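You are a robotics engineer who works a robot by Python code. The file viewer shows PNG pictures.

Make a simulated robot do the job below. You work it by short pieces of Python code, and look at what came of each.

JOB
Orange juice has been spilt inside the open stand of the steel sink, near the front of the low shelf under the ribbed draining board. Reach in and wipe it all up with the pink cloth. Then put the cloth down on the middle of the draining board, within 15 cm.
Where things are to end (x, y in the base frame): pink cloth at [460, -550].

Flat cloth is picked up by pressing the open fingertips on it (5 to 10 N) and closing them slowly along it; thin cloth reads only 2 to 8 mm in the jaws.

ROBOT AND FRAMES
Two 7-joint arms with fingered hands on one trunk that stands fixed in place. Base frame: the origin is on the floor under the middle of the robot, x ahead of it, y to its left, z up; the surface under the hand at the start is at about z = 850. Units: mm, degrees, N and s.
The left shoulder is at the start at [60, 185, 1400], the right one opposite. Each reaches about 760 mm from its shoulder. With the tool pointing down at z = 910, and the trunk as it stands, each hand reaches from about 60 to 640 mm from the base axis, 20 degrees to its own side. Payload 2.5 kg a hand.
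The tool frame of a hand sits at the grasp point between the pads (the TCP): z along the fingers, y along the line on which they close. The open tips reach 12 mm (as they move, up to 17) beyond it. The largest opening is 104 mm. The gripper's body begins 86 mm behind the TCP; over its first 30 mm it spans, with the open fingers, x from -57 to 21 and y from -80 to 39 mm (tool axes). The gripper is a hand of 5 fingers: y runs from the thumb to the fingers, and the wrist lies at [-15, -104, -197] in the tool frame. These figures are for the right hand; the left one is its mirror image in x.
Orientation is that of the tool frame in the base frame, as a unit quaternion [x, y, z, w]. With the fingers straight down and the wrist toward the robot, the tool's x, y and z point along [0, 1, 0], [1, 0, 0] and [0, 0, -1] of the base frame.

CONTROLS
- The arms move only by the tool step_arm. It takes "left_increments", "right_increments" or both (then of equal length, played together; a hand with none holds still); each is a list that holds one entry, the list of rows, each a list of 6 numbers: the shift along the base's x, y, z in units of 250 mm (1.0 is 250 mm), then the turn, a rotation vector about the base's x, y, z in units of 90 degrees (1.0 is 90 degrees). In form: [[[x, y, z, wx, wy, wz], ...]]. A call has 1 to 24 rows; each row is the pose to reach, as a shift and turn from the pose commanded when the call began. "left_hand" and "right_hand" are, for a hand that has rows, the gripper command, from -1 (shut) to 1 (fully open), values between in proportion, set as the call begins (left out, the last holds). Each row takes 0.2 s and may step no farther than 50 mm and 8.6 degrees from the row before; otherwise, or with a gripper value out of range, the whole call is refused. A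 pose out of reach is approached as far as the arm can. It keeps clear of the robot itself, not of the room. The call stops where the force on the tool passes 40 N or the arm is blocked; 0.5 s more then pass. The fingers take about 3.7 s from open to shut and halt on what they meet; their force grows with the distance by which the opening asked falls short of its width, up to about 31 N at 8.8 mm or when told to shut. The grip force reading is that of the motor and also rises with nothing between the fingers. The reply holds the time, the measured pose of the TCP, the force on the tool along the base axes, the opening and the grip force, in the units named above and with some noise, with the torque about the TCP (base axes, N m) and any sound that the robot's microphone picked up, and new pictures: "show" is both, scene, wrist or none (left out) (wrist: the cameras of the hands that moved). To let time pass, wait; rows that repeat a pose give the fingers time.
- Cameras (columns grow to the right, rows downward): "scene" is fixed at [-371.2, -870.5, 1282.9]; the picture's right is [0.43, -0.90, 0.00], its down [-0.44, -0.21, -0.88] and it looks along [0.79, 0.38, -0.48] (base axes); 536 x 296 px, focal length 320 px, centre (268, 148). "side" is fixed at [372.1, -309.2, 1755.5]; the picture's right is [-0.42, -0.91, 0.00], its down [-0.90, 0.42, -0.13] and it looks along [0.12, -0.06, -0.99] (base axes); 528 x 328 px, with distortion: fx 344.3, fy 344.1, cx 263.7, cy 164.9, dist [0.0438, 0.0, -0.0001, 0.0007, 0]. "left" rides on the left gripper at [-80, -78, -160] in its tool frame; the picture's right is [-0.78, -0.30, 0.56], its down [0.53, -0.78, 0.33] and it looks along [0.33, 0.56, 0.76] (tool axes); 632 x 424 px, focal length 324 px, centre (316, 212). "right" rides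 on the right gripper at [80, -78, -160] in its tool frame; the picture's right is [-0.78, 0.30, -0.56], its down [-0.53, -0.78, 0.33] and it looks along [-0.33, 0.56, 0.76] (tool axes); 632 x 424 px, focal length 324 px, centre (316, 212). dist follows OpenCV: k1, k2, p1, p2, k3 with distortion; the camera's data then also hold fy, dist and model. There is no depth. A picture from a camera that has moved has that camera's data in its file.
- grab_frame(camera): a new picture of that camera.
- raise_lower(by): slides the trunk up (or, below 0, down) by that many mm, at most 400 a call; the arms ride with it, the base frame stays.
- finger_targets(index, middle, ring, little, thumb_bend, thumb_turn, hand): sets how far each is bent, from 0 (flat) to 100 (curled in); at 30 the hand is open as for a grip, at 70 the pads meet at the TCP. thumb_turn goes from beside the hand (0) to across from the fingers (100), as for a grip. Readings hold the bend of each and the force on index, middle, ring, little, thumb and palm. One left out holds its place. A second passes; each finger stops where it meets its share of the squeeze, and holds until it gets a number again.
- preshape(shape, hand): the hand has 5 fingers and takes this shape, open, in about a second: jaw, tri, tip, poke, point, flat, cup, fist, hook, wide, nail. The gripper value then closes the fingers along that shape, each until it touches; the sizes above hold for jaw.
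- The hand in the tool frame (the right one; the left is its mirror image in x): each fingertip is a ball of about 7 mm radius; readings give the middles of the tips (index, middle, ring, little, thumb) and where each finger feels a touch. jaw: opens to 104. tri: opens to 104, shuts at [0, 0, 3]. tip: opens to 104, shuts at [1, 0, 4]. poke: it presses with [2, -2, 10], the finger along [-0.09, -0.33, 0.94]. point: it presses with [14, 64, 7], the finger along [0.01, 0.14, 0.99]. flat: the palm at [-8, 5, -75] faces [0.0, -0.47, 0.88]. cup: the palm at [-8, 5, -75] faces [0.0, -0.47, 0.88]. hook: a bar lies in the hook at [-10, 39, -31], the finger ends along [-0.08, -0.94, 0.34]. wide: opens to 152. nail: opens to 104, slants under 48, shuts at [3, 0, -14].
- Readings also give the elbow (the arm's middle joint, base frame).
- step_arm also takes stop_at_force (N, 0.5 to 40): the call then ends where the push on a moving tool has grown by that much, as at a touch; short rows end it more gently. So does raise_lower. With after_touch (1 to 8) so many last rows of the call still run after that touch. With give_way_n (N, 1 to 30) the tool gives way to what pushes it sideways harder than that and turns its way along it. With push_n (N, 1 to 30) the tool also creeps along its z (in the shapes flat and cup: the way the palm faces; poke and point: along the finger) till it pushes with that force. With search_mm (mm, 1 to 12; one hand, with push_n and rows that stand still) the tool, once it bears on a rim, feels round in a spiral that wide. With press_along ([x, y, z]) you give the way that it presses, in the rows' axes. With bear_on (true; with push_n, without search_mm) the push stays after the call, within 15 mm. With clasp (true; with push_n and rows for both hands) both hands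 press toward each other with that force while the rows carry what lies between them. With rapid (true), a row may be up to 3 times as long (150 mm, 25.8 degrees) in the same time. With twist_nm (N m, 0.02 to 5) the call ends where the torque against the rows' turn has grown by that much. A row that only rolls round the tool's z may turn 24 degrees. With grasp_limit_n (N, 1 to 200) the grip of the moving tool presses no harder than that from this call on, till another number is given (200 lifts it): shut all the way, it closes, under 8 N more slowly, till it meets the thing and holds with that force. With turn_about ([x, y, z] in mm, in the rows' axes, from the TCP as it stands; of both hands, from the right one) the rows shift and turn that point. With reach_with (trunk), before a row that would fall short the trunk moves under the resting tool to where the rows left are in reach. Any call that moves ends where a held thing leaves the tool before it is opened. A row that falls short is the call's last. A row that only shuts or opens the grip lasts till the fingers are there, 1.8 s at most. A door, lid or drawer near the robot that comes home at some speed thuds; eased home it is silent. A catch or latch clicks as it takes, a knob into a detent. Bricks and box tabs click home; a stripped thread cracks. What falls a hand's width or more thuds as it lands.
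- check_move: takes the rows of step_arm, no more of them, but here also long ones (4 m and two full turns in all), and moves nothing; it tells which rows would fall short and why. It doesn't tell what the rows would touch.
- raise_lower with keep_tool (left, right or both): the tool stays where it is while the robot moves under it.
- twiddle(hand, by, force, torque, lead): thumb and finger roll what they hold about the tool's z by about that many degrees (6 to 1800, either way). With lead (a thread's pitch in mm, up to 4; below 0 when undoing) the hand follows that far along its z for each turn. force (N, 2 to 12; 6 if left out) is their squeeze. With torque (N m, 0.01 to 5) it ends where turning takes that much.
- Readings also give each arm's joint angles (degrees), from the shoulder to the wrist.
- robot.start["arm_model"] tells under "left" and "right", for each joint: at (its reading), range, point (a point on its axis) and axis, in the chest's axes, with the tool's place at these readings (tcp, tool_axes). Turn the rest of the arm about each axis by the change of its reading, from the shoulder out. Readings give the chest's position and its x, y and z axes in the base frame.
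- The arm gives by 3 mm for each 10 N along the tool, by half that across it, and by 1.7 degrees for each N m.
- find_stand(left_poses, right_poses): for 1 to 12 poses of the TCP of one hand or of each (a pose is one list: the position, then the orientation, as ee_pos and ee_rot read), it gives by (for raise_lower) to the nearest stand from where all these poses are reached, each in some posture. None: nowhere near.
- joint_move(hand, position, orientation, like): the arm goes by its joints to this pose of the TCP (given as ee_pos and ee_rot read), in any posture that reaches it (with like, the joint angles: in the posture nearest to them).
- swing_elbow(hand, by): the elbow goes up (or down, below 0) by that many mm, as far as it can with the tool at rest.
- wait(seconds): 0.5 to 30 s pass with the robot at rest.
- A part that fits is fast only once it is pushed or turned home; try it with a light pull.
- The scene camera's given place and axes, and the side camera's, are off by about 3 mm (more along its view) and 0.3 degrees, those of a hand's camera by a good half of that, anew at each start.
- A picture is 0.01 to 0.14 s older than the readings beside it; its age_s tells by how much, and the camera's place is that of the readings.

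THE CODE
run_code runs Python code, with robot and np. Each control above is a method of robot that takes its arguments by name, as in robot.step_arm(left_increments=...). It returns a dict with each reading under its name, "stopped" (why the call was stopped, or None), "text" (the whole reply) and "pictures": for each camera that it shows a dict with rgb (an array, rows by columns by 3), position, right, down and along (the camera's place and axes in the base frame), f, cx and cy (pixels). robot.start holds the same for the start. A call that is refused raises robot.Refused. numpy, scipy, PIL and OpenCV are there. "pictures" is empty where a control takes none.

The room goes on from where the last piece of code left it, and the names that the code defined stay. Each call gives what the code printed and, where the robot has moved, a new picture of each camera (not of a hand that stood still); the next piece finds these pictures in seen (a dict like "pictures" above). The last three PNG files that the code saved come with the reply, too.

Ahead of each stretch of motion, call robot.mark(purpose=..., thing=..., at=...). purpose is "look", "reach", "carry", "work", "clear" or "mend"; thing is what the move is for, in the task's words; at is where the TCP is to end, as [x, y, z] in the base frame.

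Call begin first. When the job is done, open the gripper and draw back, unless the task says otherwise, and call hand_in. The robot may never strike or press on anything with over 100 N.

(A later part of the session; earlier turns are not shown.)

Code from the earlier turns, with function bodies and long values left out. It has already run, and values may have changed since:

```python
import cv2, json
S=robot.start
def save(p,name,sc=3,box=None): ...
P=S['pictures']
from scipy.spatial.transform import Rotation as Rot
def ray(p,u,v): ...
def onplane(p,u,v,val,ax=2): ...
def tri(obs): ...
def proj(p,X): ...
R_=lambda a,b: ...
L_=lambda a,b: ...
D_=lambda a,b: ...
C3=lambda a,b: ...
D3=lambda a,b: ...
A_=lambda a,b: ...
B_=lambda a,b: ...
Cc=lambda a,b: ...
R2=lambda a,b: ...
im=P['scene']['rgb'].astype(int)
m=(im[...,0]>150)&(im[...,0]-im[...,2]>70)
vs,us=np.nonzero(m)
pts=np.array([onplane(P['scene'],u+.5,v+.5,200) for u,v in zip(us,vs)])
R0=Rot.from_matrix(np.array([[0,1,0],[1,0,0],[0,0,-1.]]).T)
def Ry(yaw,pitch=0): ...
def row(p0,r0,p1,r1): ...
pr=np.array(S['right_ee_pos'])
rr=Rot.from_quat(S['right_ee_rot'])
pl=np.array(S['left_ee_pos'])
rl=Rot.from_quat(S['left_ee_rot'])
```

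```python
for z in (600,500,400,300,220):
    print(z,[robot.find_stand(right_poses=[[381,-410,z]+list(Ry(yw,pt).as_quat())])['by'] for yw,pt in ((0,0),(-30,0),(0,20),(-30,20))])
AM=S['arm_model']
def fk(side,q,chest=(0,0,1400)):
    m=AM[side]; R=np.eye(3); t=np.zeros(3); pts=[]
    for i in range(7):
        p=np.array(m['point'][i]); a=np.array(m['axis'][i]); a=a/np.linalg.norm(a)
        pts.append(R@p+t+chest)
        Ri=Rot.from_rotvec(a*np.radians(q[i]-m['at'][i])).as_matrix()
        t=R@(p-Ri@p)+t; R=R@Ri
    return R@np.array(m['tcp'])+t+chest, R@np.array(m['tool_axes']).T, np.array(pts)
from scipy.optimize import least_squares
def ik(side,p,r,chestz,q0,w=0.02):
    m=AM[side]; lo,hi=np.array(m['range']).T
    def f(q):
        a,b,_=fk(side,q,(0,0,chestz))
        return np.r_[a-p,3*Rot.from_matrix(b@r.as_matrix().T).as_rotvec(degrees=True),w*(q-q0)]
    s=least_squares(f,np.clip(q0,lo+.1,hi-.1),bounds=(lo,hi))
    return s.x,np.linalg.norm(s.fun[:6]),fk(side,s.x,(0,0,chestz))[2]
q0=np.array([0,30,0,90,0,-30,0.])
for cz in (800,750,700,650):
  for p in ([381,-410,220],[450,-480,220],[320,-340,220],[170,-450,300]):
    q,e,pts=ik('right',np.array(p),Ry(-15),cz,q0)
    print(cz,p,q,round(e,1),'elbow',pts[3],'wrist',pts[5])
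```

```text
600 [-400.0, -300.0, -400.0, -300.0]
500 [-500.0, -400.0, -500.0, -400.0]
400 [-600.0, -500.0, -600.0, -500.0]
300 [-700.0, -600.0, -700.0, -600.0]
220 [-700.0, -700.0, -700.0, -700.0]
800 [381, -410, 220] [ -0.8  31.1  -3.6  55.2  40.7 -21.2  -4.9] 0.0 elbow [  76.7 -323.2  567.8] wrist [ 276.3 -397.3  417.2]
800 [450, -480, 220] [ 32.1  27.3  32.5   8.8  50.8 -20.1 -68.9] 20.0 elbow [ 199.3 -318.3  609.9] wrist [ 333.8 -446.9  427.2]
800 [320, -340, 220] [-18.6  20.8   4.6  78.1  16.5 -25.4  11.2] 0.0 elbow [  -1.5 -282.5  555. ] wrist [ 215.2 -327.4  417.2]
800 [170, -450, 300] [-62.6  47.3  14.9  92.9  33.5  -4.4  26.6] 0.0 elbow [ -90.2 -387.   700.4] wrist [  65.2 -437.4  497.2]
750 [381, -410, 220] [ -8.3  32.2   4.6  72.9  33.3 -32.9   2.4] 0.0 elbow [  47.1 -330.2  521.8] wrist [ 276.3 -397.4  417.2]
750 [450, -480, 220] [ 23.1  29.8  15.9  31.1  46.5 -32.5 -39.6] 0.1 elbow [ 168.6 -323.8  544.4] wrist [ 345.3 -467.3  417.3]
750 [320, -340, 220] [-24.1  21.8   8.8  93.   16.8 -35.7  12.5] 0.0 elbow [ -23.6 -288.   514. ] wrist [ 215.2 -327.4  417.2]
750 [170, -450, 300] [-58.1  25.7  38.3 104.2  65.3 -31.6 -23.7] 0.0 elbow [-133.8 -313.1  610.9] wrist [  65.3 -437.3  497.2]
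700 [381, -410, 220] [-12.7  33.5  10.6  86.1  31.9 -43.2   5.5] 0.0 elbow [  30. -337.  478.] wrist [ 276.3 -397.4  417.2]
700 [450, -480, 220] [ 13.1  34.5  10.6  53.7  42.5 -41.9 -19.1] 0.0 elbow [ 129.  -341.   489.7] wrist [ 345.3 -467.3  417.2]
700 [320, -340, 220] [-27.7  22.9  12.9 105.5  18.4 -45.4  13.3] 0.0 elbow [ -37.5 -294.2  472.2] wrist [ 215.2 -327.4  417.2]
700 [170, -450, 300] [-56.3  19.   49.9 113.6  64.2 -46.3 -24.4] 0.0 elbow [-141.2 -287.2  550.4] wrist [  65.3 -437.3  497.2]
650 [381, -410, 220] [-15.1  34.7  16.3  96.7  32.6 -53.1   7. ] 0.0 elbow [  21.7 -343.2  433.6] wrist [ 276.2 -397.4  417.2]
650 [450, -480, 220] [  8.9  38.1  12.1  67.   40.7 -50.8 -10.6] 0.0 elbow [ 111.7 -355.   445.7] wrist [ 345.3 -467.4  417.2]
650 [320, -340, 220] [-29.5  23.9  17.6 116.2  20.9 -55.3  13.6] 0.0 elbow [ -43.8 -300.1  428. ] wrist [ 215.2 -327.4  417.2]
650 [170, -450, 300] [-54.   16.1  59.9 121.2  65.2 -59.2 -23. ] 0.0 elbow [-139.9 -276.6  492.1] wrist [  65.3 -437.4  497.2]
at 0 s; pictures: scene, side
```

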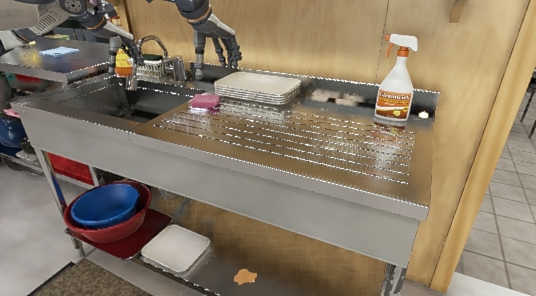

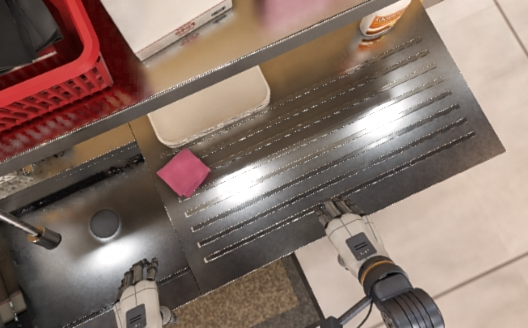

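```python
rim=[(432,715),(445,640),(540,545),(700,450),(900,407),(1060,430),(1118,500),(470,790)]
for z in (300,320,340):
    Q=np.array([onplane(*Cc(*q),z)[:2] for q in rim])
    s=least_squares(lambda c:np.linalg.norm(Q-c[:2],axis=1)-c[2],[380,320,180]).x
    e=[np.linalg.norm(onplane(P['left'],340+a/4,290+b/4,z)[:2]-s[:2])-s[2] for a,b in((243,530),(285,425))]
    print(z,s,np.round(e))
from scipy.interpolate import CubicSpline, PchipInterpolator
from scipy.spatial.transform import Slerp
def path(p0,r0,way,r1,n,ease=True):
    W=np.array([p0]+list(way),float); d=np.r_[0,np.cumsum(np.linalg.norm(np.diff(W,axis=0),axis=1))]; d/=d[-1]
    cs=PchipInterpolator(d,W); sl=Slerp([0,1],Rot.concatenate([r0,r1]))
    t=np.arange(1,n+1)/n
    if ease: t=0.5*t+0.5*(3*t*t-2*t**3)
    t=np.clip(t,0,1)
    return [row(np.array(p0,float),r0,cs(s),sl(s)) for s in t]
def mx(rows):
    a=np.diff(np.vstack([np.zeros(6),rows]),axis=0); return np.linalg.norm(a[:,:3],axis=1).max()*250,np.linalg.norm(a[:,3:],axis=1).max()*90
for tgt,yw in [([100,450,980],45),([100,430,960],35),([90,400,950],20)]:
    Lr=path(pl,rl,[[285,170,1010],[200,350,tgt[2]+10],tgt],Ry(yw),18)
    print(tgt,mx(Lr),robot.check_move(left_increments=[Lr])['text'])
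Rr=path(pr,rr,[[530,-170,1060]],Ry(22),18)
print(mx(Rr),robot.check_move(left_increments=[Lr],right_increments=[Rr])['text'])
```

```text
300 [404.3 346.  194.4] [18. 16.]
320 [388.5 321.3 190.4] [-0. -3.]
340 [372.8 296.5 186.5] [-18. -22.]
[100, 450, 980] (np.float64(40.79602229913855), np.float64(3.122893913214215)) every row is in reach
left fingertips at the last pose, as now bent (base frame): [[146.0, 487.0, 977.0], [135.0, 499.0, 976.0], [123.0, 512.0, 980.0], [111.0, 521.0, 999.0], [59.0, 408.0, 978.0]]
[100, 430, 960] (np.float64(40.62283498624823), np.float64(2.430164146410379)) every row is in reach
left fingertips at the last pose, as now bent (base frame): [[152.0, 458.0, 957.0], [143.0, 473.0, 956.0], [134.0, 487.0, 960.0], [123.0, 498.0, 979.0], [53.0, 396.0, 958.0]]
[90, 400, 950] (np.float64(42.12271914890824), np.float64(1.3910694962046235)) every row is in reach
left fingertips at the last pose, as now bent (base frame): [[147.0, 414.0, 947.0], [143.0, 431.0, 946.0], [138.0, 447.0, 950.0], [130.0, 460.0, 969.0], [36.0, 380.0, 948.0]]
(np.float64(24.34768147687092), np.float64(1.5127982128427557)) every row is in reach
left fingertips at the last pose, as now bent (base frame): [[147.0, 414.0, 947.0], [143.0, 431.0, 946.0], [138.0, 447.0, 950.0], [130.0, 460.0, 969.0], [36.0, 380.0, 948.0]]
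right fingertips at the last pose, as now bent (base frame): [[581.0, -142.0, 1057.0], [589.0, -158.0, 1056.0], [595.0, -174.0, 1060.0], [599.0, -188.0, 1079.0], [475.0, -192.0, 1058.0]]
at 0 s; pictures: scene, side
```

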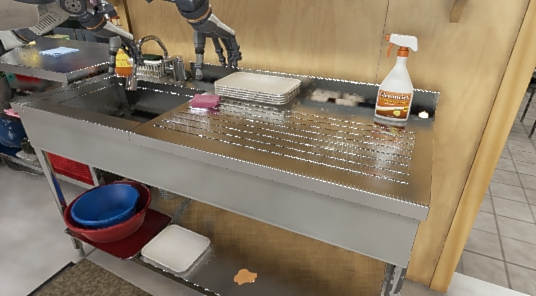

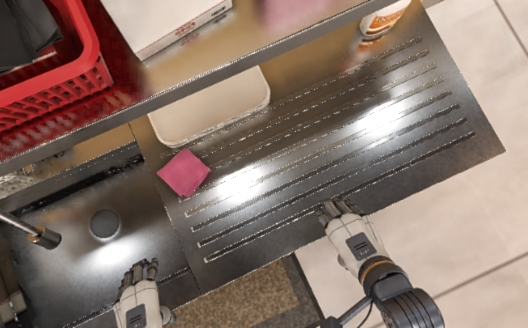

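```python
def brief(o,s='right'):
    print('stopped',o['stopped'],'t',o.get('clock'))
    for k in ('ee_pos','ee_rot','contact_force','finger_gap','grasp_force','finger forces','fingertips','joint angles','elbow'):
        print(' ',s,k,o.get(s+'_'+k))
    print('  chest',o.get('chest position'))
Lr=path(pl,rl,[[285,170,1010],[200,350,990],[100,450,980]],Ry(45),18)
Rr=path(pr,rr,[[545,-163,1045]],Ry(22),18)
print(robot.check_move(left_increments=[Lr],right_increments=[Rr])['text'][:40])
robot.mark(purpose='reach',thing='pink cloth',at=[545,-163,935])
o=robot.step_arm(left_increments=[Lr],right_increments=[Rr],right_hand=0.2)
brief(o);brief(o,'left')
if o['stopped'] is None:
    o=robot.raise_lower(by=-110); print(o['text'])
```

```text
every row is in reach
left fingertips at
stopped None t 4.4
  right ee_pos [545.6, -162.2, 1044.7]
  right ee_rot [0.561, 0.828, -0.001, -0.001]
  right contact_force [-0.4, 0.9, -0.2]
  right finger_gap 63.1
  right grasp_force 0.1
  right finger forces [0.0, 0.0, 0.0, 0.0, 0.0, 0.0]
  right fingertips [[6.1, 37.9, 4.7], [-10.9, 39.4, 4.4], [-26.9, 39.8, 0.0], [-41.8, 40.3, -12.0], [-0.6, -38.7, 3.2]]
  right joint angles [34.3, 27.5, -29.8, 82.1, 38.1, -64.5, 0.6]
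  right elbow [212.5, -301.6, 1208.5]
  chest [1.5, -0.2, 1399.9]
stopped None t 4.4
  left ee_pos [100.2, 450.2, 979.9]
  left ee_rot [0.381, 0.924, 0.001, 0.001]
  left contact_force [0.0, -0.2, 0.5]
  left finger_gap 103.5
  left grasp_force 0.0
  left finger forces [0.1, 0.1, 0.1, 0.1, 0.0, 0.1]
  left fingertips [[-6.1, 58.7, 3.2], [10.8, 59.3, 3.3], [28.5, 60.2, 0.6], [43.5, 56.9, -17.8], [0.3, -58.7, 1.7]]
  left joint angles [-66.6, 9.8, 43.6, 118.8, 33.8, -33.5, 20.5]
  left elbow [-176.3, 244.1, 1282.0]
  chest [1.5, -0.2, 1399.9]
clock: 6.3
left_ee_pos: [98.7, 450.5, 869.4]
left_ee_rot: [0.381, 0.924, 0.0, 0.0]
left_contact_force: [-0.1, 0.2, 0.6]
left_moment: [0.03, 0.01, 0.01]
left_finger_gap: 103.5
left_grasp_force: 0.1
left_shape: jaw
left_bend: [30.0, 30.0, 30.0, 30.0, 30.0, 97.0]
left_finger forces: [0.1, 0.0, 0.0, 0.1, 0.1, 0.0]
left_fingertips: [[-6.1, 58.7, 3.2], [10.8, 59.3, 3.3], [28.5, 60.2, 0.6], [43.5, 56.9, -17.8], [0.3, -58.7, 1.7]]
left_joint angles: [-66.6, 9.8, 43.7, 119.1, 33.7, -33.9, 20.6]
left_elbow: [-175.8, 244.9, 1170.8]
right_ee_pos: [546.8, -161.5, 935.8]
right_ee_rot: [0.561, 0.828, -0.001, 0.0]
right_contact_force: [0.1, 0.6, 0.2]
right_moment: [0.0, -0.03, -0.02]
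right_finger_gap: 63.1
right_grasp_force: 0.0
right_shape: jaw
right_bend: [46.0, 46.0, 46.0, 46.0, 46.0, 100.0]
right_finger forces: [0.0, 0.0, 0.0, 0.0, 0.0, 0.1]
right_fingertips: [[6.1, 37.9, 4.7], [-10.9, 39.4, 4.4], [-26.9, 39.8, 0.0], [-41.8, 40.3, -12.0], [-0.6, -38.7, 3.2]]
right_joint angles: [34.1, 27.6, -29.5, 82.4, 38.1, -64.7, 0.6]
right_elbow: [209.8, -298.5, 1097.3]
trunk travel left (down, up): [-685.0, 255.0]
chest position: [-0.1, -0.0, 1289.0]
chest axes: [[1.0, 0.0, 0.0], [0.0, 1.0, 0.0], [0.0, 0.0, 1.0]]
at 6 s; pictures: scene, right, left, side
```

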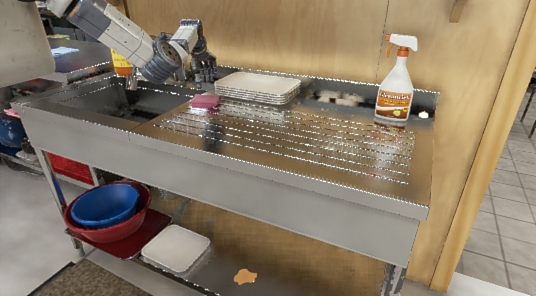

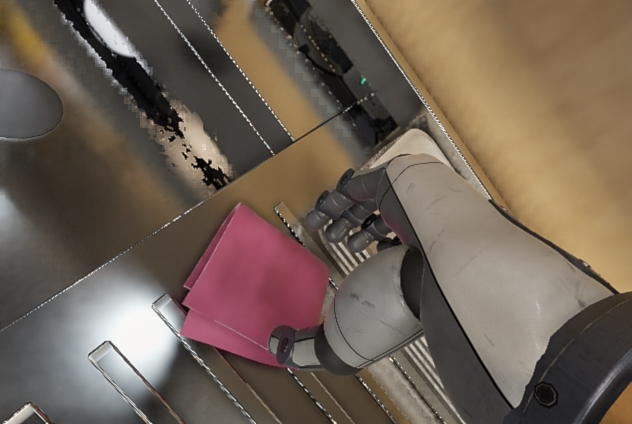

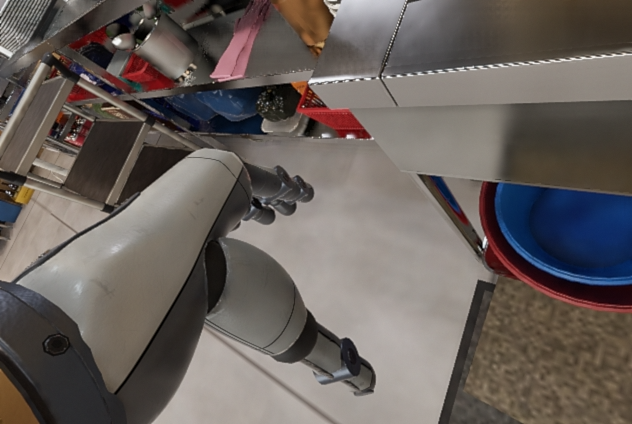

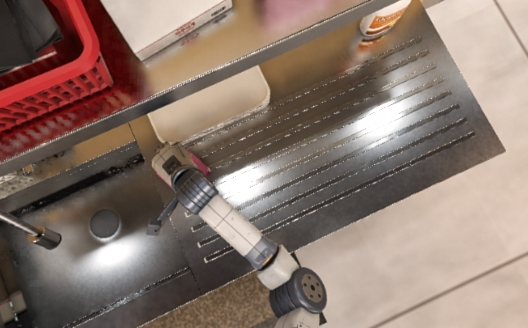

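```python
H1=seen['right']
save(H1,'a.png',5,(150,180,360,390))
```

```text
at 6 s; pictures: a.png
```

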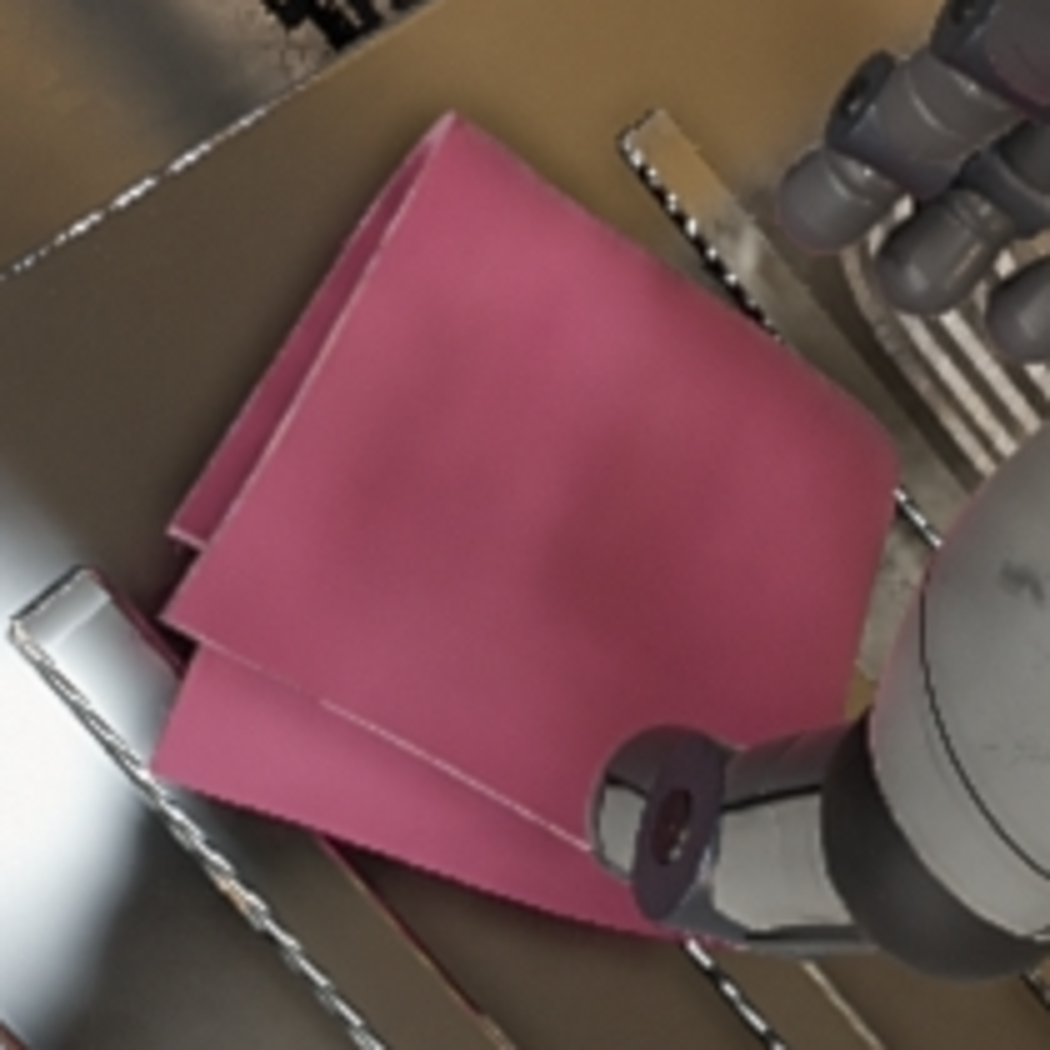

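```python
H_=lambda a,b:(H1,150+a/5,180+b/5)
NL=tri([R_(163,162),L_(392,655),H_(163,617)]);print(NL)
FL=tri([L_(130,512),H_(450,112)]);print(FL)
FR=tri([R_(740,145),L_(430,168),H_(895,450)]);print(FR)
NR=tri([R_(700,385),L_(738,235)]);print(NR)
print('layer2',tri([L_(370,680),H_(168,530)]))
print('bottom',tri([R_(205,298),L_(500,677),H_(150,772)]))
print('rib',tri([R_(68,215),L_(403,762),H_(12,625)]))
c=np.mean([NL[0],FL[0],FR[0],NR[0]],0);print(c)
g=np.array([551,-159,870.])
for n,X in (('NL',NL),('FL',FL),('FR',FR),('NR',NR)): print(n,Ry(22).inv().apply(X[0]-g))
print(g+Ry(22).apply(o['right_fingertips']))
```

```text
(array([ 499.3, -131.9,  869.5]), array([1.3, 2.4, 1.3]))
(array([ 575. , -100.8,  874.9]), array([1.1, 1.1]))
(array([ 607.2, -194.4,  868.5]), array([0.7, 1.4, 1. ]))
(array([ 533.6, -226.5,  872.8]), array([0.1, 0.1]))
layer2 (array([ 509., -124.,  857.]), array([1.1, 1.1]))
bottom (array([ 489.3, -147.2,  855. ]), array([1.8, 3.2, 1.6]))
rib (array([ 488.8, -121.1,  851.5]), array([1. , 2. , 1.1]))
[ 553.8 -163.4  871.4]
NL [ 44.5 -37.8   0.5]
FL [45.  44.  -4.9]
FR [-53.9  38.9   1.5]
NR [-56.  -41.4  -2.8]
[[ 583.9 -139.1  865.3]
 [ 591.6 -154.3  865.6]
 [ 598.  -169.   870. ]
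 [ 604.  -182.7  882. ]
 [ 515.3 -174.1  866.8]]
at 6 s; pictures: none, as the robot has not moved
```

```python
def cur(o): return np.array(o['right_ee_pos'],float),Rot.from_quat(o['right_ee_rot'])
p,r=cur(o)
robot.mark(purpose='reach',thing='pink cloth',at=[552,-157,870])
rows=path(p,r,[[552,-157,886]],r,5)
o=robot.step_arm(right_increments=[rows],right_hand=0.03); brief(o)
o=robot.step_arm(right_increments=[[[0]*6]*6],push_n=7); print(o['text'])
```

```text
stopped None t 7.8
  right ee_pos [550.2, -157.8, 886.0]
  right ee_rot [0.561, 0.828, -0.001, -0.001]
  right contact_force [0.9, -1.0, 0.0]
  right finger_gap 53.4
  right grasp_force 0.1
  right finger forces [0.1, 0.1, 0.1, 0.1, 0.0, 0.1]
  right fingertips [[6.5, 32.8, 3.6], [-11.5, 33.6, 3.8], [-27.1, 34.3, 0.1], [-41.6, 35.6, -11.8], [0.1, -35.2, 2.5]]
  right joint angles [32.8, 24.1, -31.1, 72.7, 36.8, -55.8, -3.1]
  right elbow [208.2, -284.2, 1088.6]
  chest [-0.1, -0.0, 1289.0]
clock: 9.3
left_ee_pos: [98.7, 450.6, 868.9]
left_ee_rot: [0.381, 0.924, 0.0, 0.0]
left_contact_force: [0.8, -0.6, 0.1]
left_mean force: [-0.05, -0.02, -0.05]
left_moment: [0.0, 0.01, -0.01]
left_finger_gap: 103.5
left_grasp_force: 0.1
left_shape: jaw
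left_bend: [30.0, 30.0, 30.0, 30.0, 30.0, 97.0]
left_finger forces: [0.0, 0.0, 0.0, 0.0, 0.0, 0.0]
left_fingertips: [[-6.1, 58.7, 3.2], [10.8, 59.3, 3.3], [28.5, 60.2, 0.6], [43.5, 56.9, -17.8], [0.3, -58.7, 1.7]]
left_joint angles: [-66.5, 9.8, 43.6, 118.9, 33.7, -33.8, 20.6]
left_elbow: [-175.8, 244.9, 1170.8]
right_ee_pos: [552.9, -158.4, 873.1]
right_ee_rot: [0.561, 0.828, 0.0, 0.001]
right_contact_force: [-0.1, 0.0, 4.5]
right_mean force: [0.21, 0.05, 1.41]
right_moment: [0.02, -0.14, -0.03]
right_finger_gap: 53.9
right_grasp_force: 0.1
right_shape: jaw
right_bend: [50.0, 49.0, 49.0, 49.0, 49.0, 100.0]
right_finger forces: [0.0, 0.1, 0.1, 0.0, 0.1, 0.0]
right_fingertips: [[5.8, 34.3, 3.7], [-11.5, 33.6, 3.8], [-27.1, 34.3, 0.1], [-41.6, 35.6, -11.8], [0.1, -35.2, 2.5]]
right_joint angles: [32.4, 23.2, -31.4, 69.9, 36.8, -53.0, -4.4]
right_elbow: [210.3, -284.3, 1086.3]
right joints allow a turn about the tool's z of: [100.0, -50.0]
trunk travel left (down, up): [-685.0, 255.0]
chest position: [-0.4, 0.1, 1289.1]
chest axes: [[1.0, 0.0, 0.0003], [0.0, 1.0, -0.0001], [-0.0003, 0.0001, 1.0]]
at 9 s; pictures: scene, right, side
```

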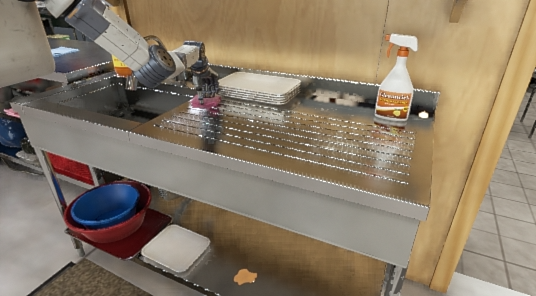

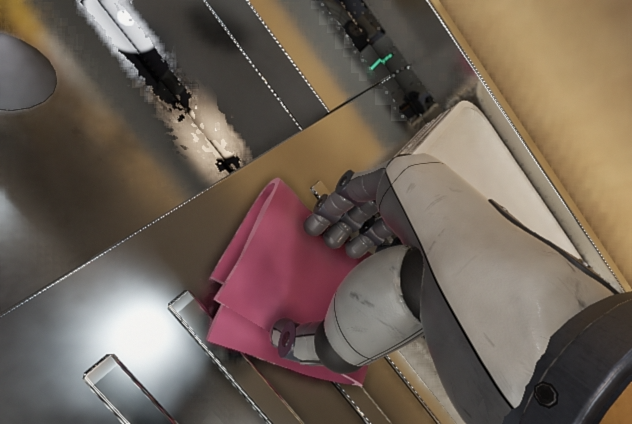

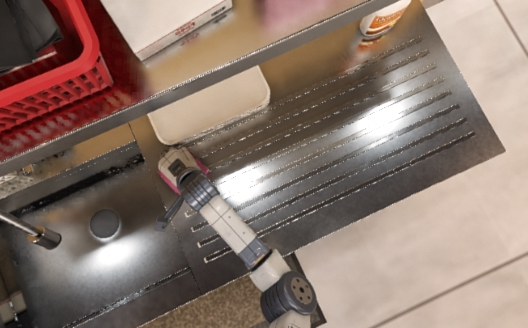

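```python
o=robot.step_arm(right_increments=[[[0]*6]*3],push_n=8); brief(o)
o=robot.step_arm(right_increments=[[[0]*6]*10],right_hand=-1,push_n=7,show='wrist'); brief(o)
save(o['pictures']['right'],'a.png',4,(170,150,420,400))
```

```text
stopped None t 10.2
  right ee_pos [552.1, -159.1, 871.2]
  right ee_rot [0.56, 0.828, 0.002, 0.003]
  right contact_force [0.3, -0.4, 6.8]
  right finger_gap 53.2
  right grasp_force 0.1
  right finger forces [0.1, 0.0, 0.0, 0.1, 0.0, 0.0]
  right fingertips [[5.8, 34.3, 3.7], [-11.5, 33.6, 3.8], [-27.1, 34.3, 0.1], [-41.6, 35.6, -11.8], [0.0, -34.7, 3.5]]
  right joint angles [32.3, 23.1, -31.4, 69.6, 36.8, -52.4, -4.6]
  right elbow [211.1, -280.6, 1083.6]
  chest [-0.6, -0.6, 1289.1]
stopped None t 14.9
  right ee_pos [553.3, -156.7, 873.0]
  right ee_rot [0.56, 0.828, 0.002, 0.003]
  right contact_force [0.2, 0.0, 7.4]
  right finger_gap 0.0
  right grasp_force 31.5
  right finger forces [0.0, 0.0, 0.0, 0.0, 0.0, 0.0]
  right fingertips [[7.0, 7.9, 4.8], [-8.9, 8.3, 4.3], [-27.9, 0.9, 1.0], [-43.6, 1.5, -12.1], [2.2, -16.2, 3.8]]
  right joint angles [32.4, 23.1, -31.4, 69.9, 36.6, -52.7, -4.3]
  right elbow [210.5, -280.7, 1082.2]
  chest [-0.6, -0.5, 1289.0]
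at 15 s; pictures: scene, right, side, a.png
```

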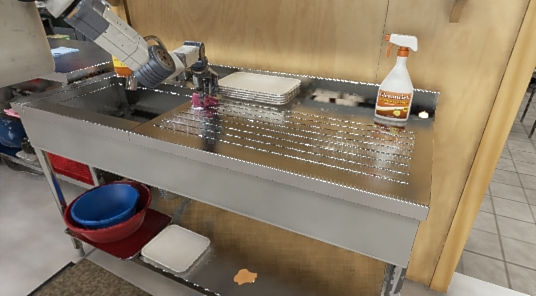

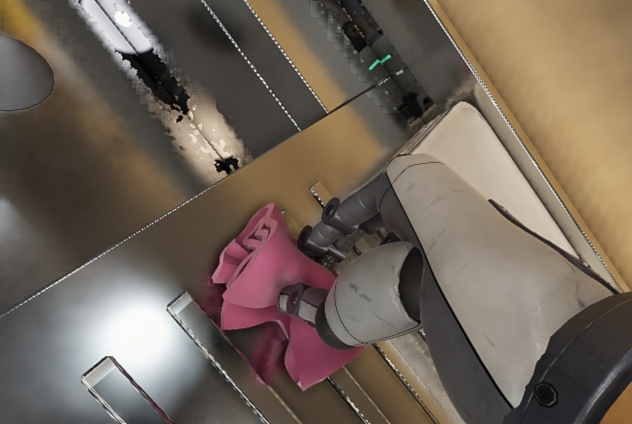

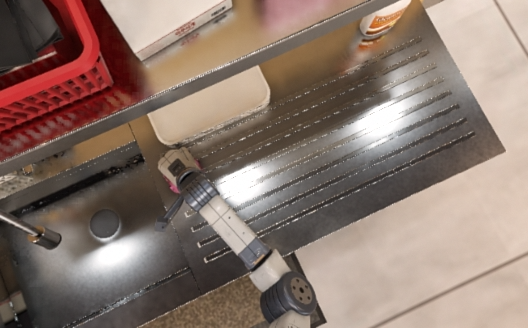

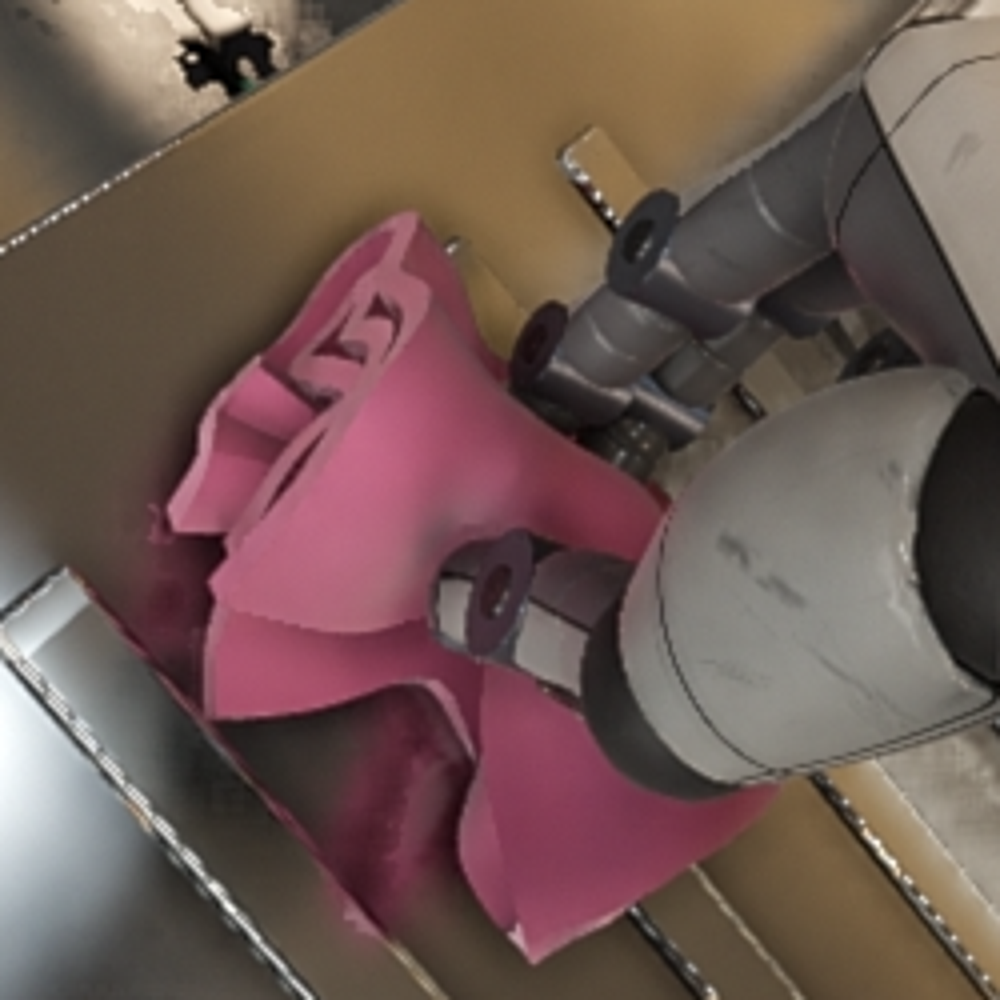

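```python
p,r=cur(o)
for tgt,yw in (([160,-470,900],-20),([160,-470,900],-30),([165,-450,900],-10)):
    rows=path(p,r,[[545,-165,925],[380,-300,950],[190,-445,940],tgt],Ry(yw),22)
    print(tgt,yw,mx(rows),robot.check_move(right_increments=[rows])['text'][:200])
robot.mark(purpose='carry',thing='pink cloth',at=[400,-285,950])
rows=path(p,r,[[545,-165,925],[400,-285,950]],Ry(5),10)
o=robot.step_arm(right_increments=[rows],show='both'); brief(o)
save(o['pictures']['right'],'a.png',4,(170,150,420,400))
u,v=proj(o['pictures']['scene'],o['right_ee_pos']).astype(int)
save(o['pictures']['scene'],'b.png',9,(u-50,v-50,u+50,v+50))
```

```text
[160, -470, 900] -20 (np.float64(37.656218760904466), np.float64(2.3744057722111713)) every row is in reach
right fingertips at the last pose, as now bent (base frame): [[168.0, -468.0, 889.0], [162.0, -483.0, 889.0], [149.0, -498.0, 894.0], [144.0, -512.0, 906.0], [144.0, -463.0, 891.
[160, -470, 900] -30 (np.float64(37.656218760904466), np.float64(2.9416248519910746)) every row is in reach
right fingertips at the last pose, as now bent (base frame): [[168.0, -470.0, 889.0], [160.0, -483.0, 889.0], [145.0, -496.0, 894.0], [137.0, -510.0, 906.0], [145.0, -461.0, 891.
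[165, -450, 900] -10 (np.float64(37.13360953707603), np.float64(1.8072006888952983)) every row is in reach
right fingertips at the last pose, as now bent (base frame): [[172.0, -446.0, 889.0], [169.0, -462.0, 889.0], [159.0, -479.0, 894.0], [156.0, -494.0, 906.0], [147.0, -446.0, 891.
stopped None t 17.4
  right ee_pos [396.9, -287.3, 944.2]
  right ee_rot [0.674, 0.739, -0.002, -0.002]
  right contact_force [0.4, 0.7, -0.1]
  right finger_gap 0.0
  right grasp_force 31.0
  right finger forces [0.0, 0.0, 0.1, 0.0, 0.1, 0.0]
  right fingertips [[6.4, 7.0, 5.5], [-7.6, 6.8, 6.7], [-27.5, 2.5, 0.6], [-43.6, 1.5, -12.1], [0.1, -16.9, 4.2]]
  right joint angles [-10.0, 53.6, -2.0, 118.5, 39.7, -61.3, 21.3]
  right elbow [52.5, -401.8, 1129.6]
  chest [0.4, -0.1, 1288.9]
at 17 s; pictures: scene, right, side, a.png, b.png
```

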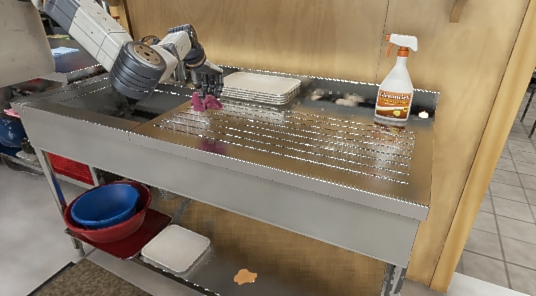

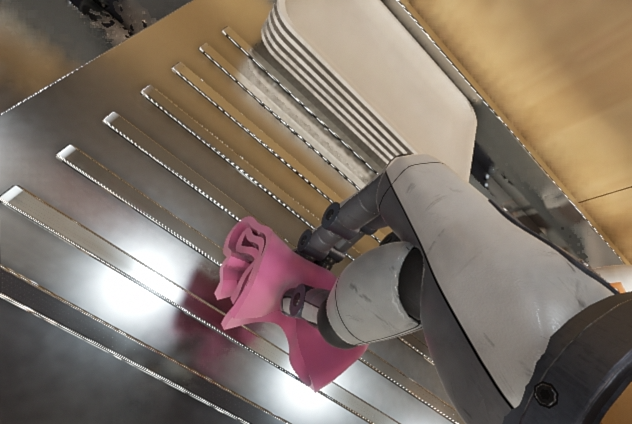

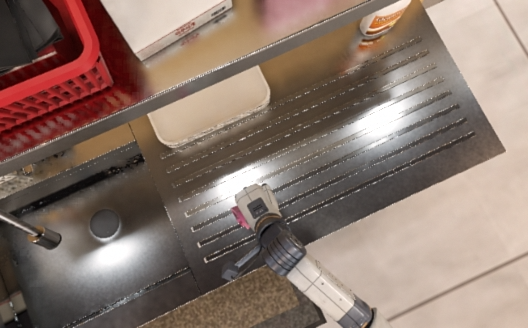

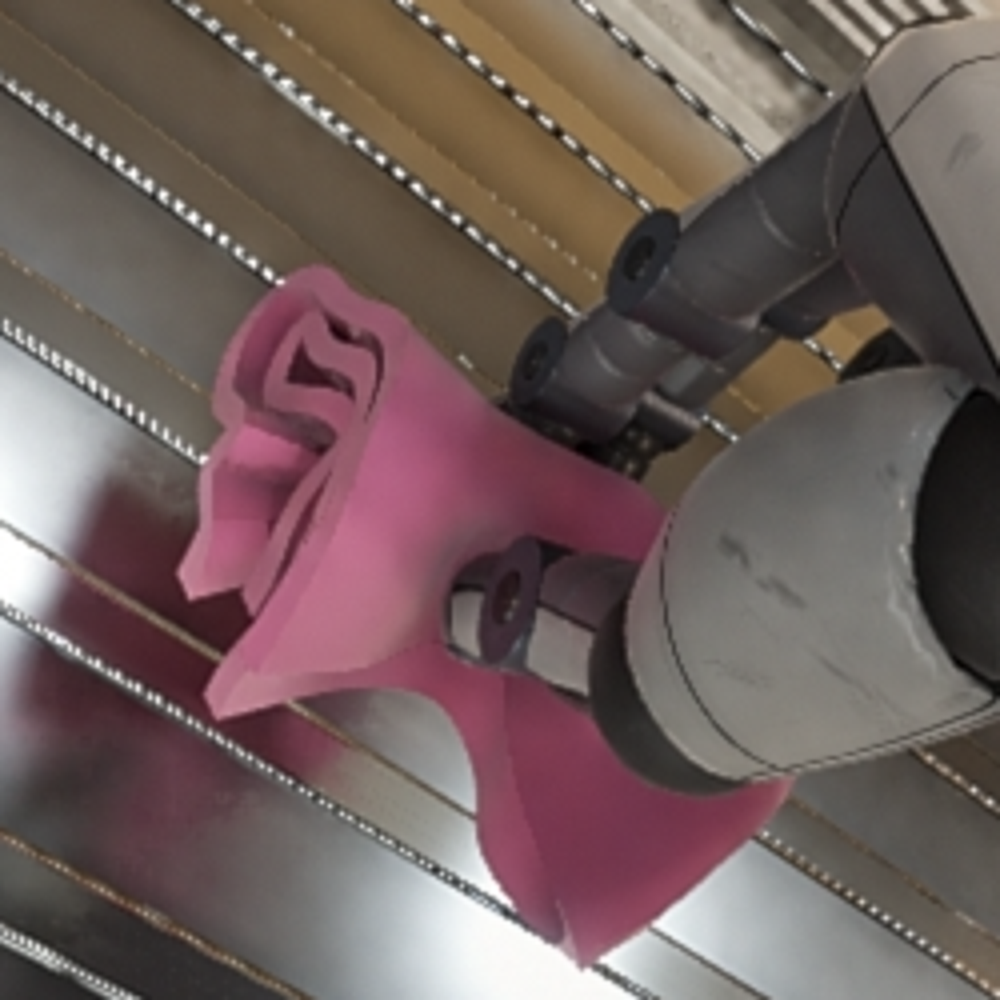

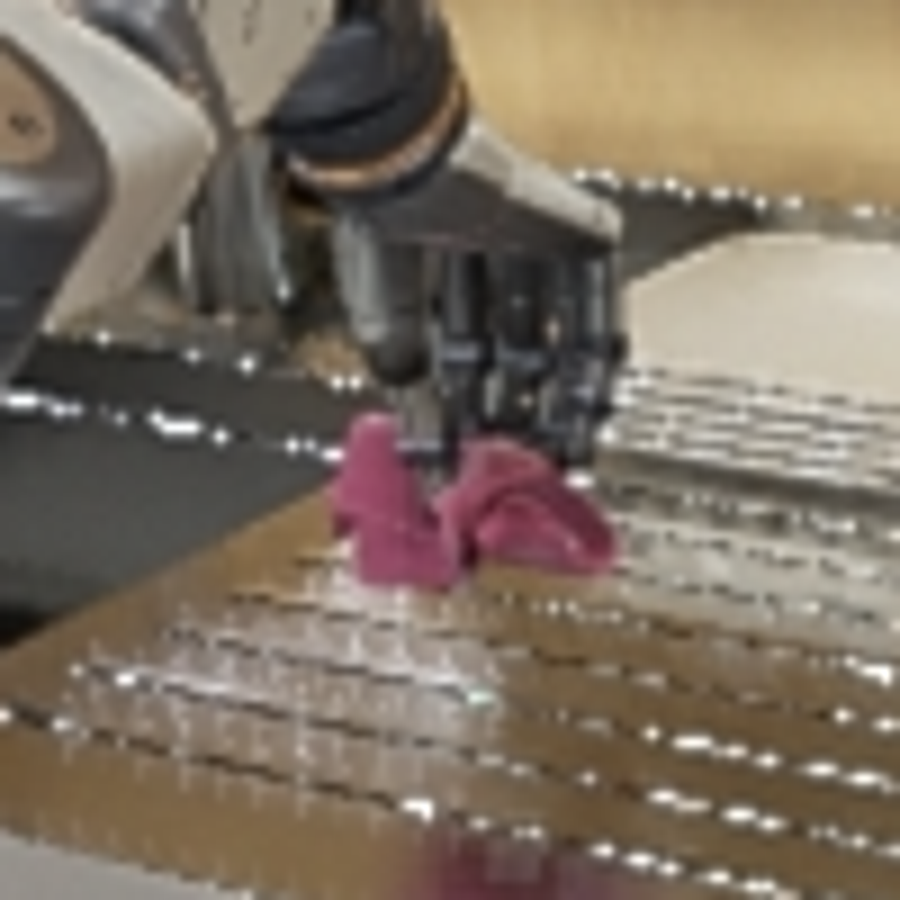

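```python
p,r=cur(o)
robot.mark(purpose='carry',thing='pink cloth',at=[160,-455,310])
rows=path(p,r,[[200,-430,938],[160,-455,900]],Ry(-15),11)
print(mx(rows),robot.check_move(right_increments=[rows])['text'][:100])
o=robot.step_arm(right_increments=[rows],show='wrist'); brief(o)
H2=o['pictures']['right']
p,r=cur(o)
if o['stopped'] is None and p[0]<170:
    o=robot.raise_lower(by=-390); brief(o); print(o['left_ee_pos'],o['left_contact_force'])
```

```text
(np.float64(33.70178753960289), np.float64(2.299627171305654)) every row is in reach
right fingertips at the last pose, as now bent (base frame): [[169.0, -449.0, 
stopped None t 20.1
  right ee_pos [159.5, -453.2, 901.2]
  right ee_rot [0.794, 0.608, -0.001, -0.002]
  right contact_force [-0.2, -0.5, 0.7]
  right finger_gap 0.0
  right grasp_force 31.3
  right finger forces [0.0, 0.1, 0.0, 0.0, 0.1, 0.1]
  right fingertips [[5.9, 5.8, 4.4], [-14.3, 7.5, 5.9], [-27.5, 2.5, 0.6], [-43.6, 1.5, -12.1], [-4.4, -16.5, 4.1]]
  right joint angles [-49.5, 12.6, 57.4, 114.9, 63.8, -57.6, -31.0]
  right elbow [-130.6, -259.4, 1111.7]
  chest [0.4, 0.0, 1288.9]
stopped None t 25.5
  right ee_pos [160.2, -453.8, 512.0]
  right ee_rot [0.795, 0.607, -0.001, -0.002]
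  right contact_force [0.2, -0.1, -0.3]
  right finger_gap 0.0
  right grasp_force 30.9
  right finger forces [0.1, 0.1, 0.0, 0.0, 0.0, 0.0]
  right fingertips [[5.9, 5.8, 4.4], [-14.3, 7.5, 5.9], [-27.5, 2.5, 0.6], [-43.6, 1.5, -12.1], [-4.4, -16.5, 4.1]]
  right joint angles [-49.6, 12.5, 57.4, 115.0, 63.7, -57.6, -30.9]
  right elbow [-130.6, -259.9, 719.7]
  chest [0.3, -0.5, 899.4]
[101.0, 450.7, 479.9] [0.2, -0.3, -0.8]
at 25 s; pictures: scene, right, left, side
```

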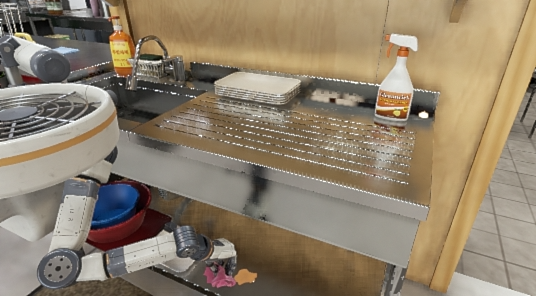

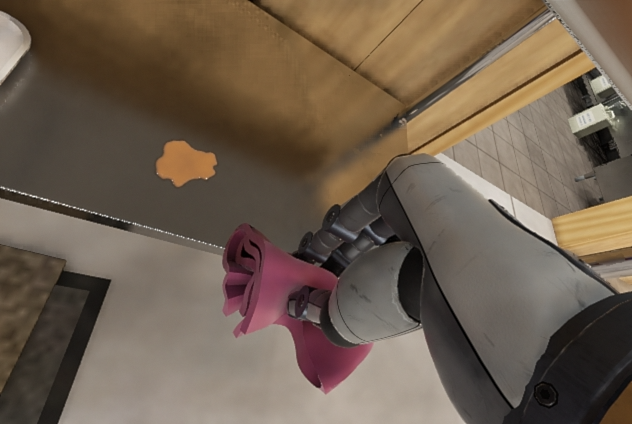

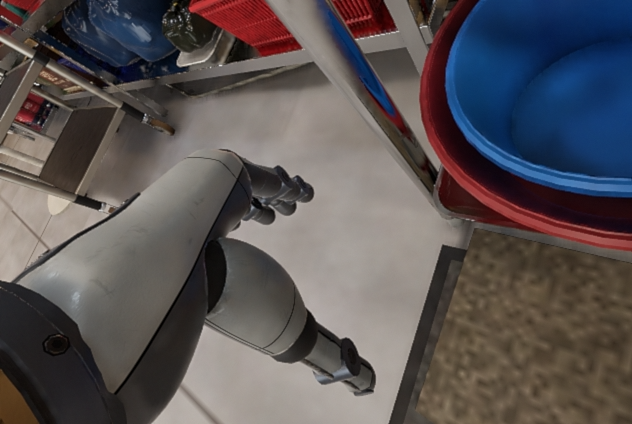

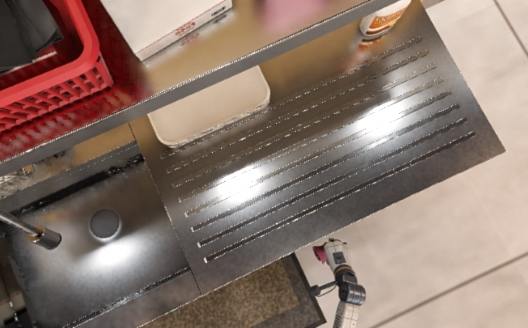

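```python
H3=seen['right']; SC3=seen['scene']; SD3=seen['side']
save(SC3,'a.png',4,(0,0,280,296))
save(H3,'b.png',10,(140,125,235,205))
for z in (900,1000,1100,1200):
    print(z,[onplane(SD3,u,327,z)[:2] for u in (0,60,120,180,240,300)])
for X in ([0,0,899],[60,-185,899],[0,0,1000],[0,0,1100],[0,0,1200]): print(X,proj(SC3,X))
```

```text
900 [array([393.4, 347.1]), array([334.1, 227.5]), array([274.2, 105. ]), array([214.1, -19.9]), array([ 154.3, -146.2]), array([  95.2, -273.2])]
1000 [array([390.9, 270.4]), array([338.5, 164.8]), array([285.7,  56.6]), array([232.6, -53.7]), array([ 179.8, -165.3]), array([ 127.5, -277.4])]
1100 [array([388.4, 193.7]), array([343., 102.]), array([297.1,   8.1]), array([251.1, -87.5]), array([ 205.2, -184.3]), array([ 159.9, -281.6])]
1200 [array([385.9, 117. ]), array([347.4,  39.3]), array([308.5, -40.3]), array([ 269.5, -121.3]), array([ 230.7, -203.4]), array([ 192.3, -285.8])]
[0, 0, 899] [ 19.7 145.9]
[60, -185, 899] [ 91.3 150.8]
[0, 0, 1000] [  3.8 108.4]
[0, 0, 1100] [-14.2  66.3]
[0, 0, 1200] [-34.7  18. ]
at 25 s; pictures: a.png, b.png
```

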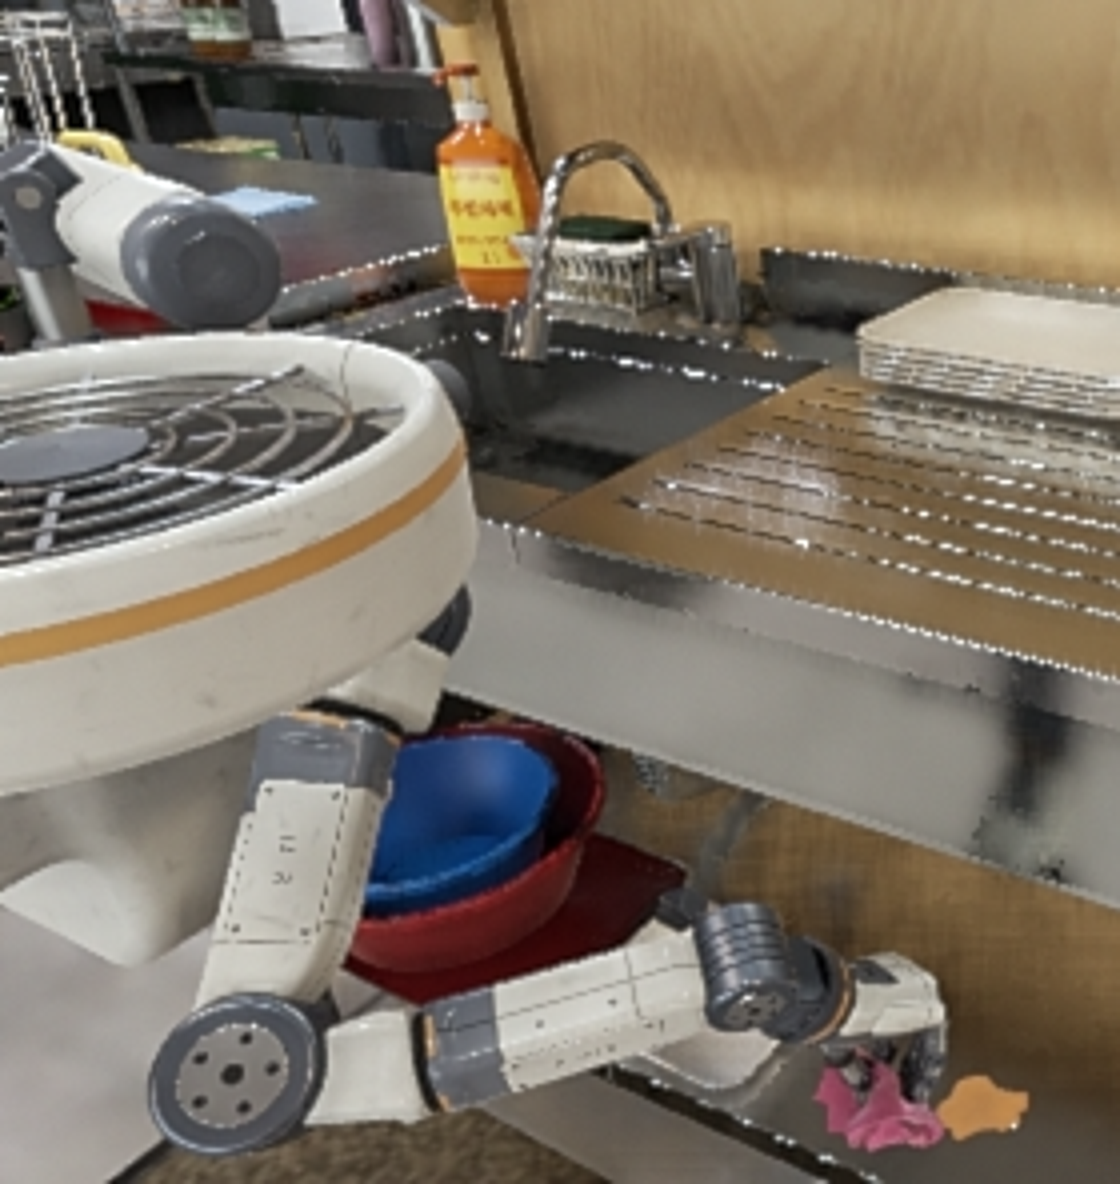

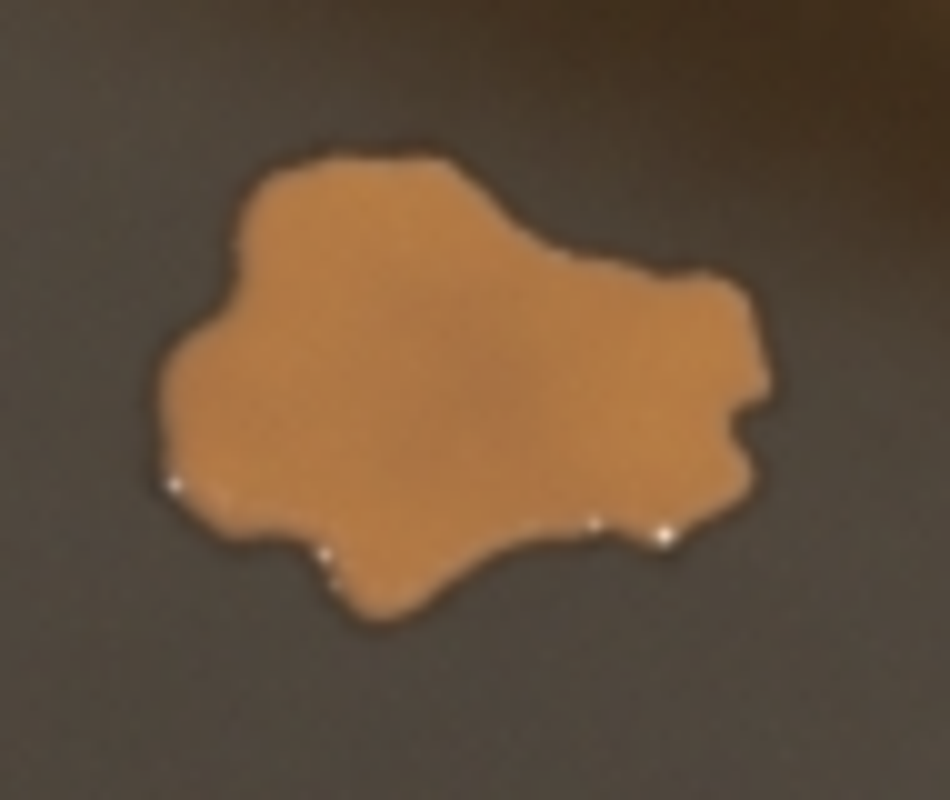

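```python
G_=lambda a,b:(H3,140+a/10,125+b/10)
print(tri([G_(380,622),A_(955,602)]))
print(tri([G_(735,280),A_(1092,505)]))
print(tri([G_(665,540),A_(1050,583)]))
def spillmask(p,box):
    im=p['rgb'].astype(int); m=(im[...,0]>135)&(im[...,0]-im[...,2]>65)&(im[...,1]>im[...,2]+20)
    mm=np.zeros_like(m); mm[box[1]:box[3],box[0]:box[2]]=1; return m&mm
m3=spillmask(H3,(145,130,225,195)); v3,u3=np.nonzero(m3)
for z in (195,200,205,210,215):
    a=np.array([onplane(H3,u+.5,v+.5,z) for u,v in zip(u3,v3)]); b=np.array([onplane(P['scene'],u+.5,v+.5,z) for u,v in zip(us,vs)])
    print(z,a.mean(0),a.min(0),a.max(0),'|',b.mean(0),'edge',onplane(H3,0,187,z),onplane(H3,220,247,z))
def topview(p,z,x0=240,x1=560,y0=-620,y1=-220,s=2.5):
    xs=np.arange(x1,x0,-1/s); ys=np.arange(y1,y0,-1/s)
    X,Y=np.meshgrid(xs,ys,indexing='ij'); d=np.stack([X,Y,np.full_like(X,z)],-1)-p['position']
    zz=d@p['along']; u=p['cx']+p['f']*(d@p['right'])/zz-.5; v=p['cy']+p['f']*(d@p['down'])/zz-.5
    im=cv2.remap(np.ascontiguousarray(p['rgb']),u.astype(np.float32),v.astype(np.float32),cv2.INTER_CUBIC)
    for x in range(int(np.ceil(x0/50)*50),x1,50):
        cv2.line(im,(0,int((x1-x)*s)),(12,int((x1-x)*s)),(0,255,0)); cv2.putText(im,str(x),(14,int((x1-x)*s)+4),0,.45,(0,255,0))
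        for y in range(int(np.ceil(y0/50)*50),y1,50): cv2.circle(im,(int((y1-y)*s),int((x1-x)*s)),1,(0,255,0))
    for y in range(int(np.ceil(y0/50)*50),y1,50): cv2.putText(im,str(y),(int((y1-y)*s)-20,14),0,.45,(0,255,0))
    return im
save(topview(H3,205),'a.png',1)
save(H3,'b.png',4,(170,170,420,420))
```

```text
(array([ 345. , -401.6,  191.2]), array([3.2, 3.2]))
(array([ 426.1, -437.4,  192.2]), array([2.6, 2.6]))
(array([ 376.5, -438.6,  189.2]), array([3., 3.]))
195 [ 383.4 -399.9  195. ] [ 341.6 -446.1  195. ] [ 419.9 -362.5  195. ] | [ 391.2 -404.2  195. ] edge [ 266.9 -220.3  195. ] [ 266.5 -482.3  195. ]
200 [ 380.4 -399.4  200. ] [ 339.2 -445.1  200. ] [ 416.6 -362.4  200. ] | [ 387.7 -406.3  200. ] edge [ 265.3 -221.8  200. ] [ 264.8 -481.   200. ]
205 [ 377.5 -399.   205. ] [ 336.7 -444.2  205. ] [ 413.3 -362.4  205. ] | [ 384.2 -408.5  205. ] edge [ 263.6 -223.2  205. ] [ 263.2 -479.7  205. ]
210 [ 374.6 -398.5  210. ] [ 334.2 -443.2  210. ] [ 410.  -362.3  210. ] | [ 380.7 -410.6  210. ] edge [ 261.9 -224.6  210. ] [ 261.5 -478.3  210. ]
215 [ 371.7 -398.   215. ] [ 331.7 -442.3  215. ] [ 406.7 -362.2  215. ] | [ 377.2 -412.8  215. ] edge [ 260.2 -226.   215. ] [ 259.8 -477.   215. ]
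at 25 s; pictures: a.png, b.png
```

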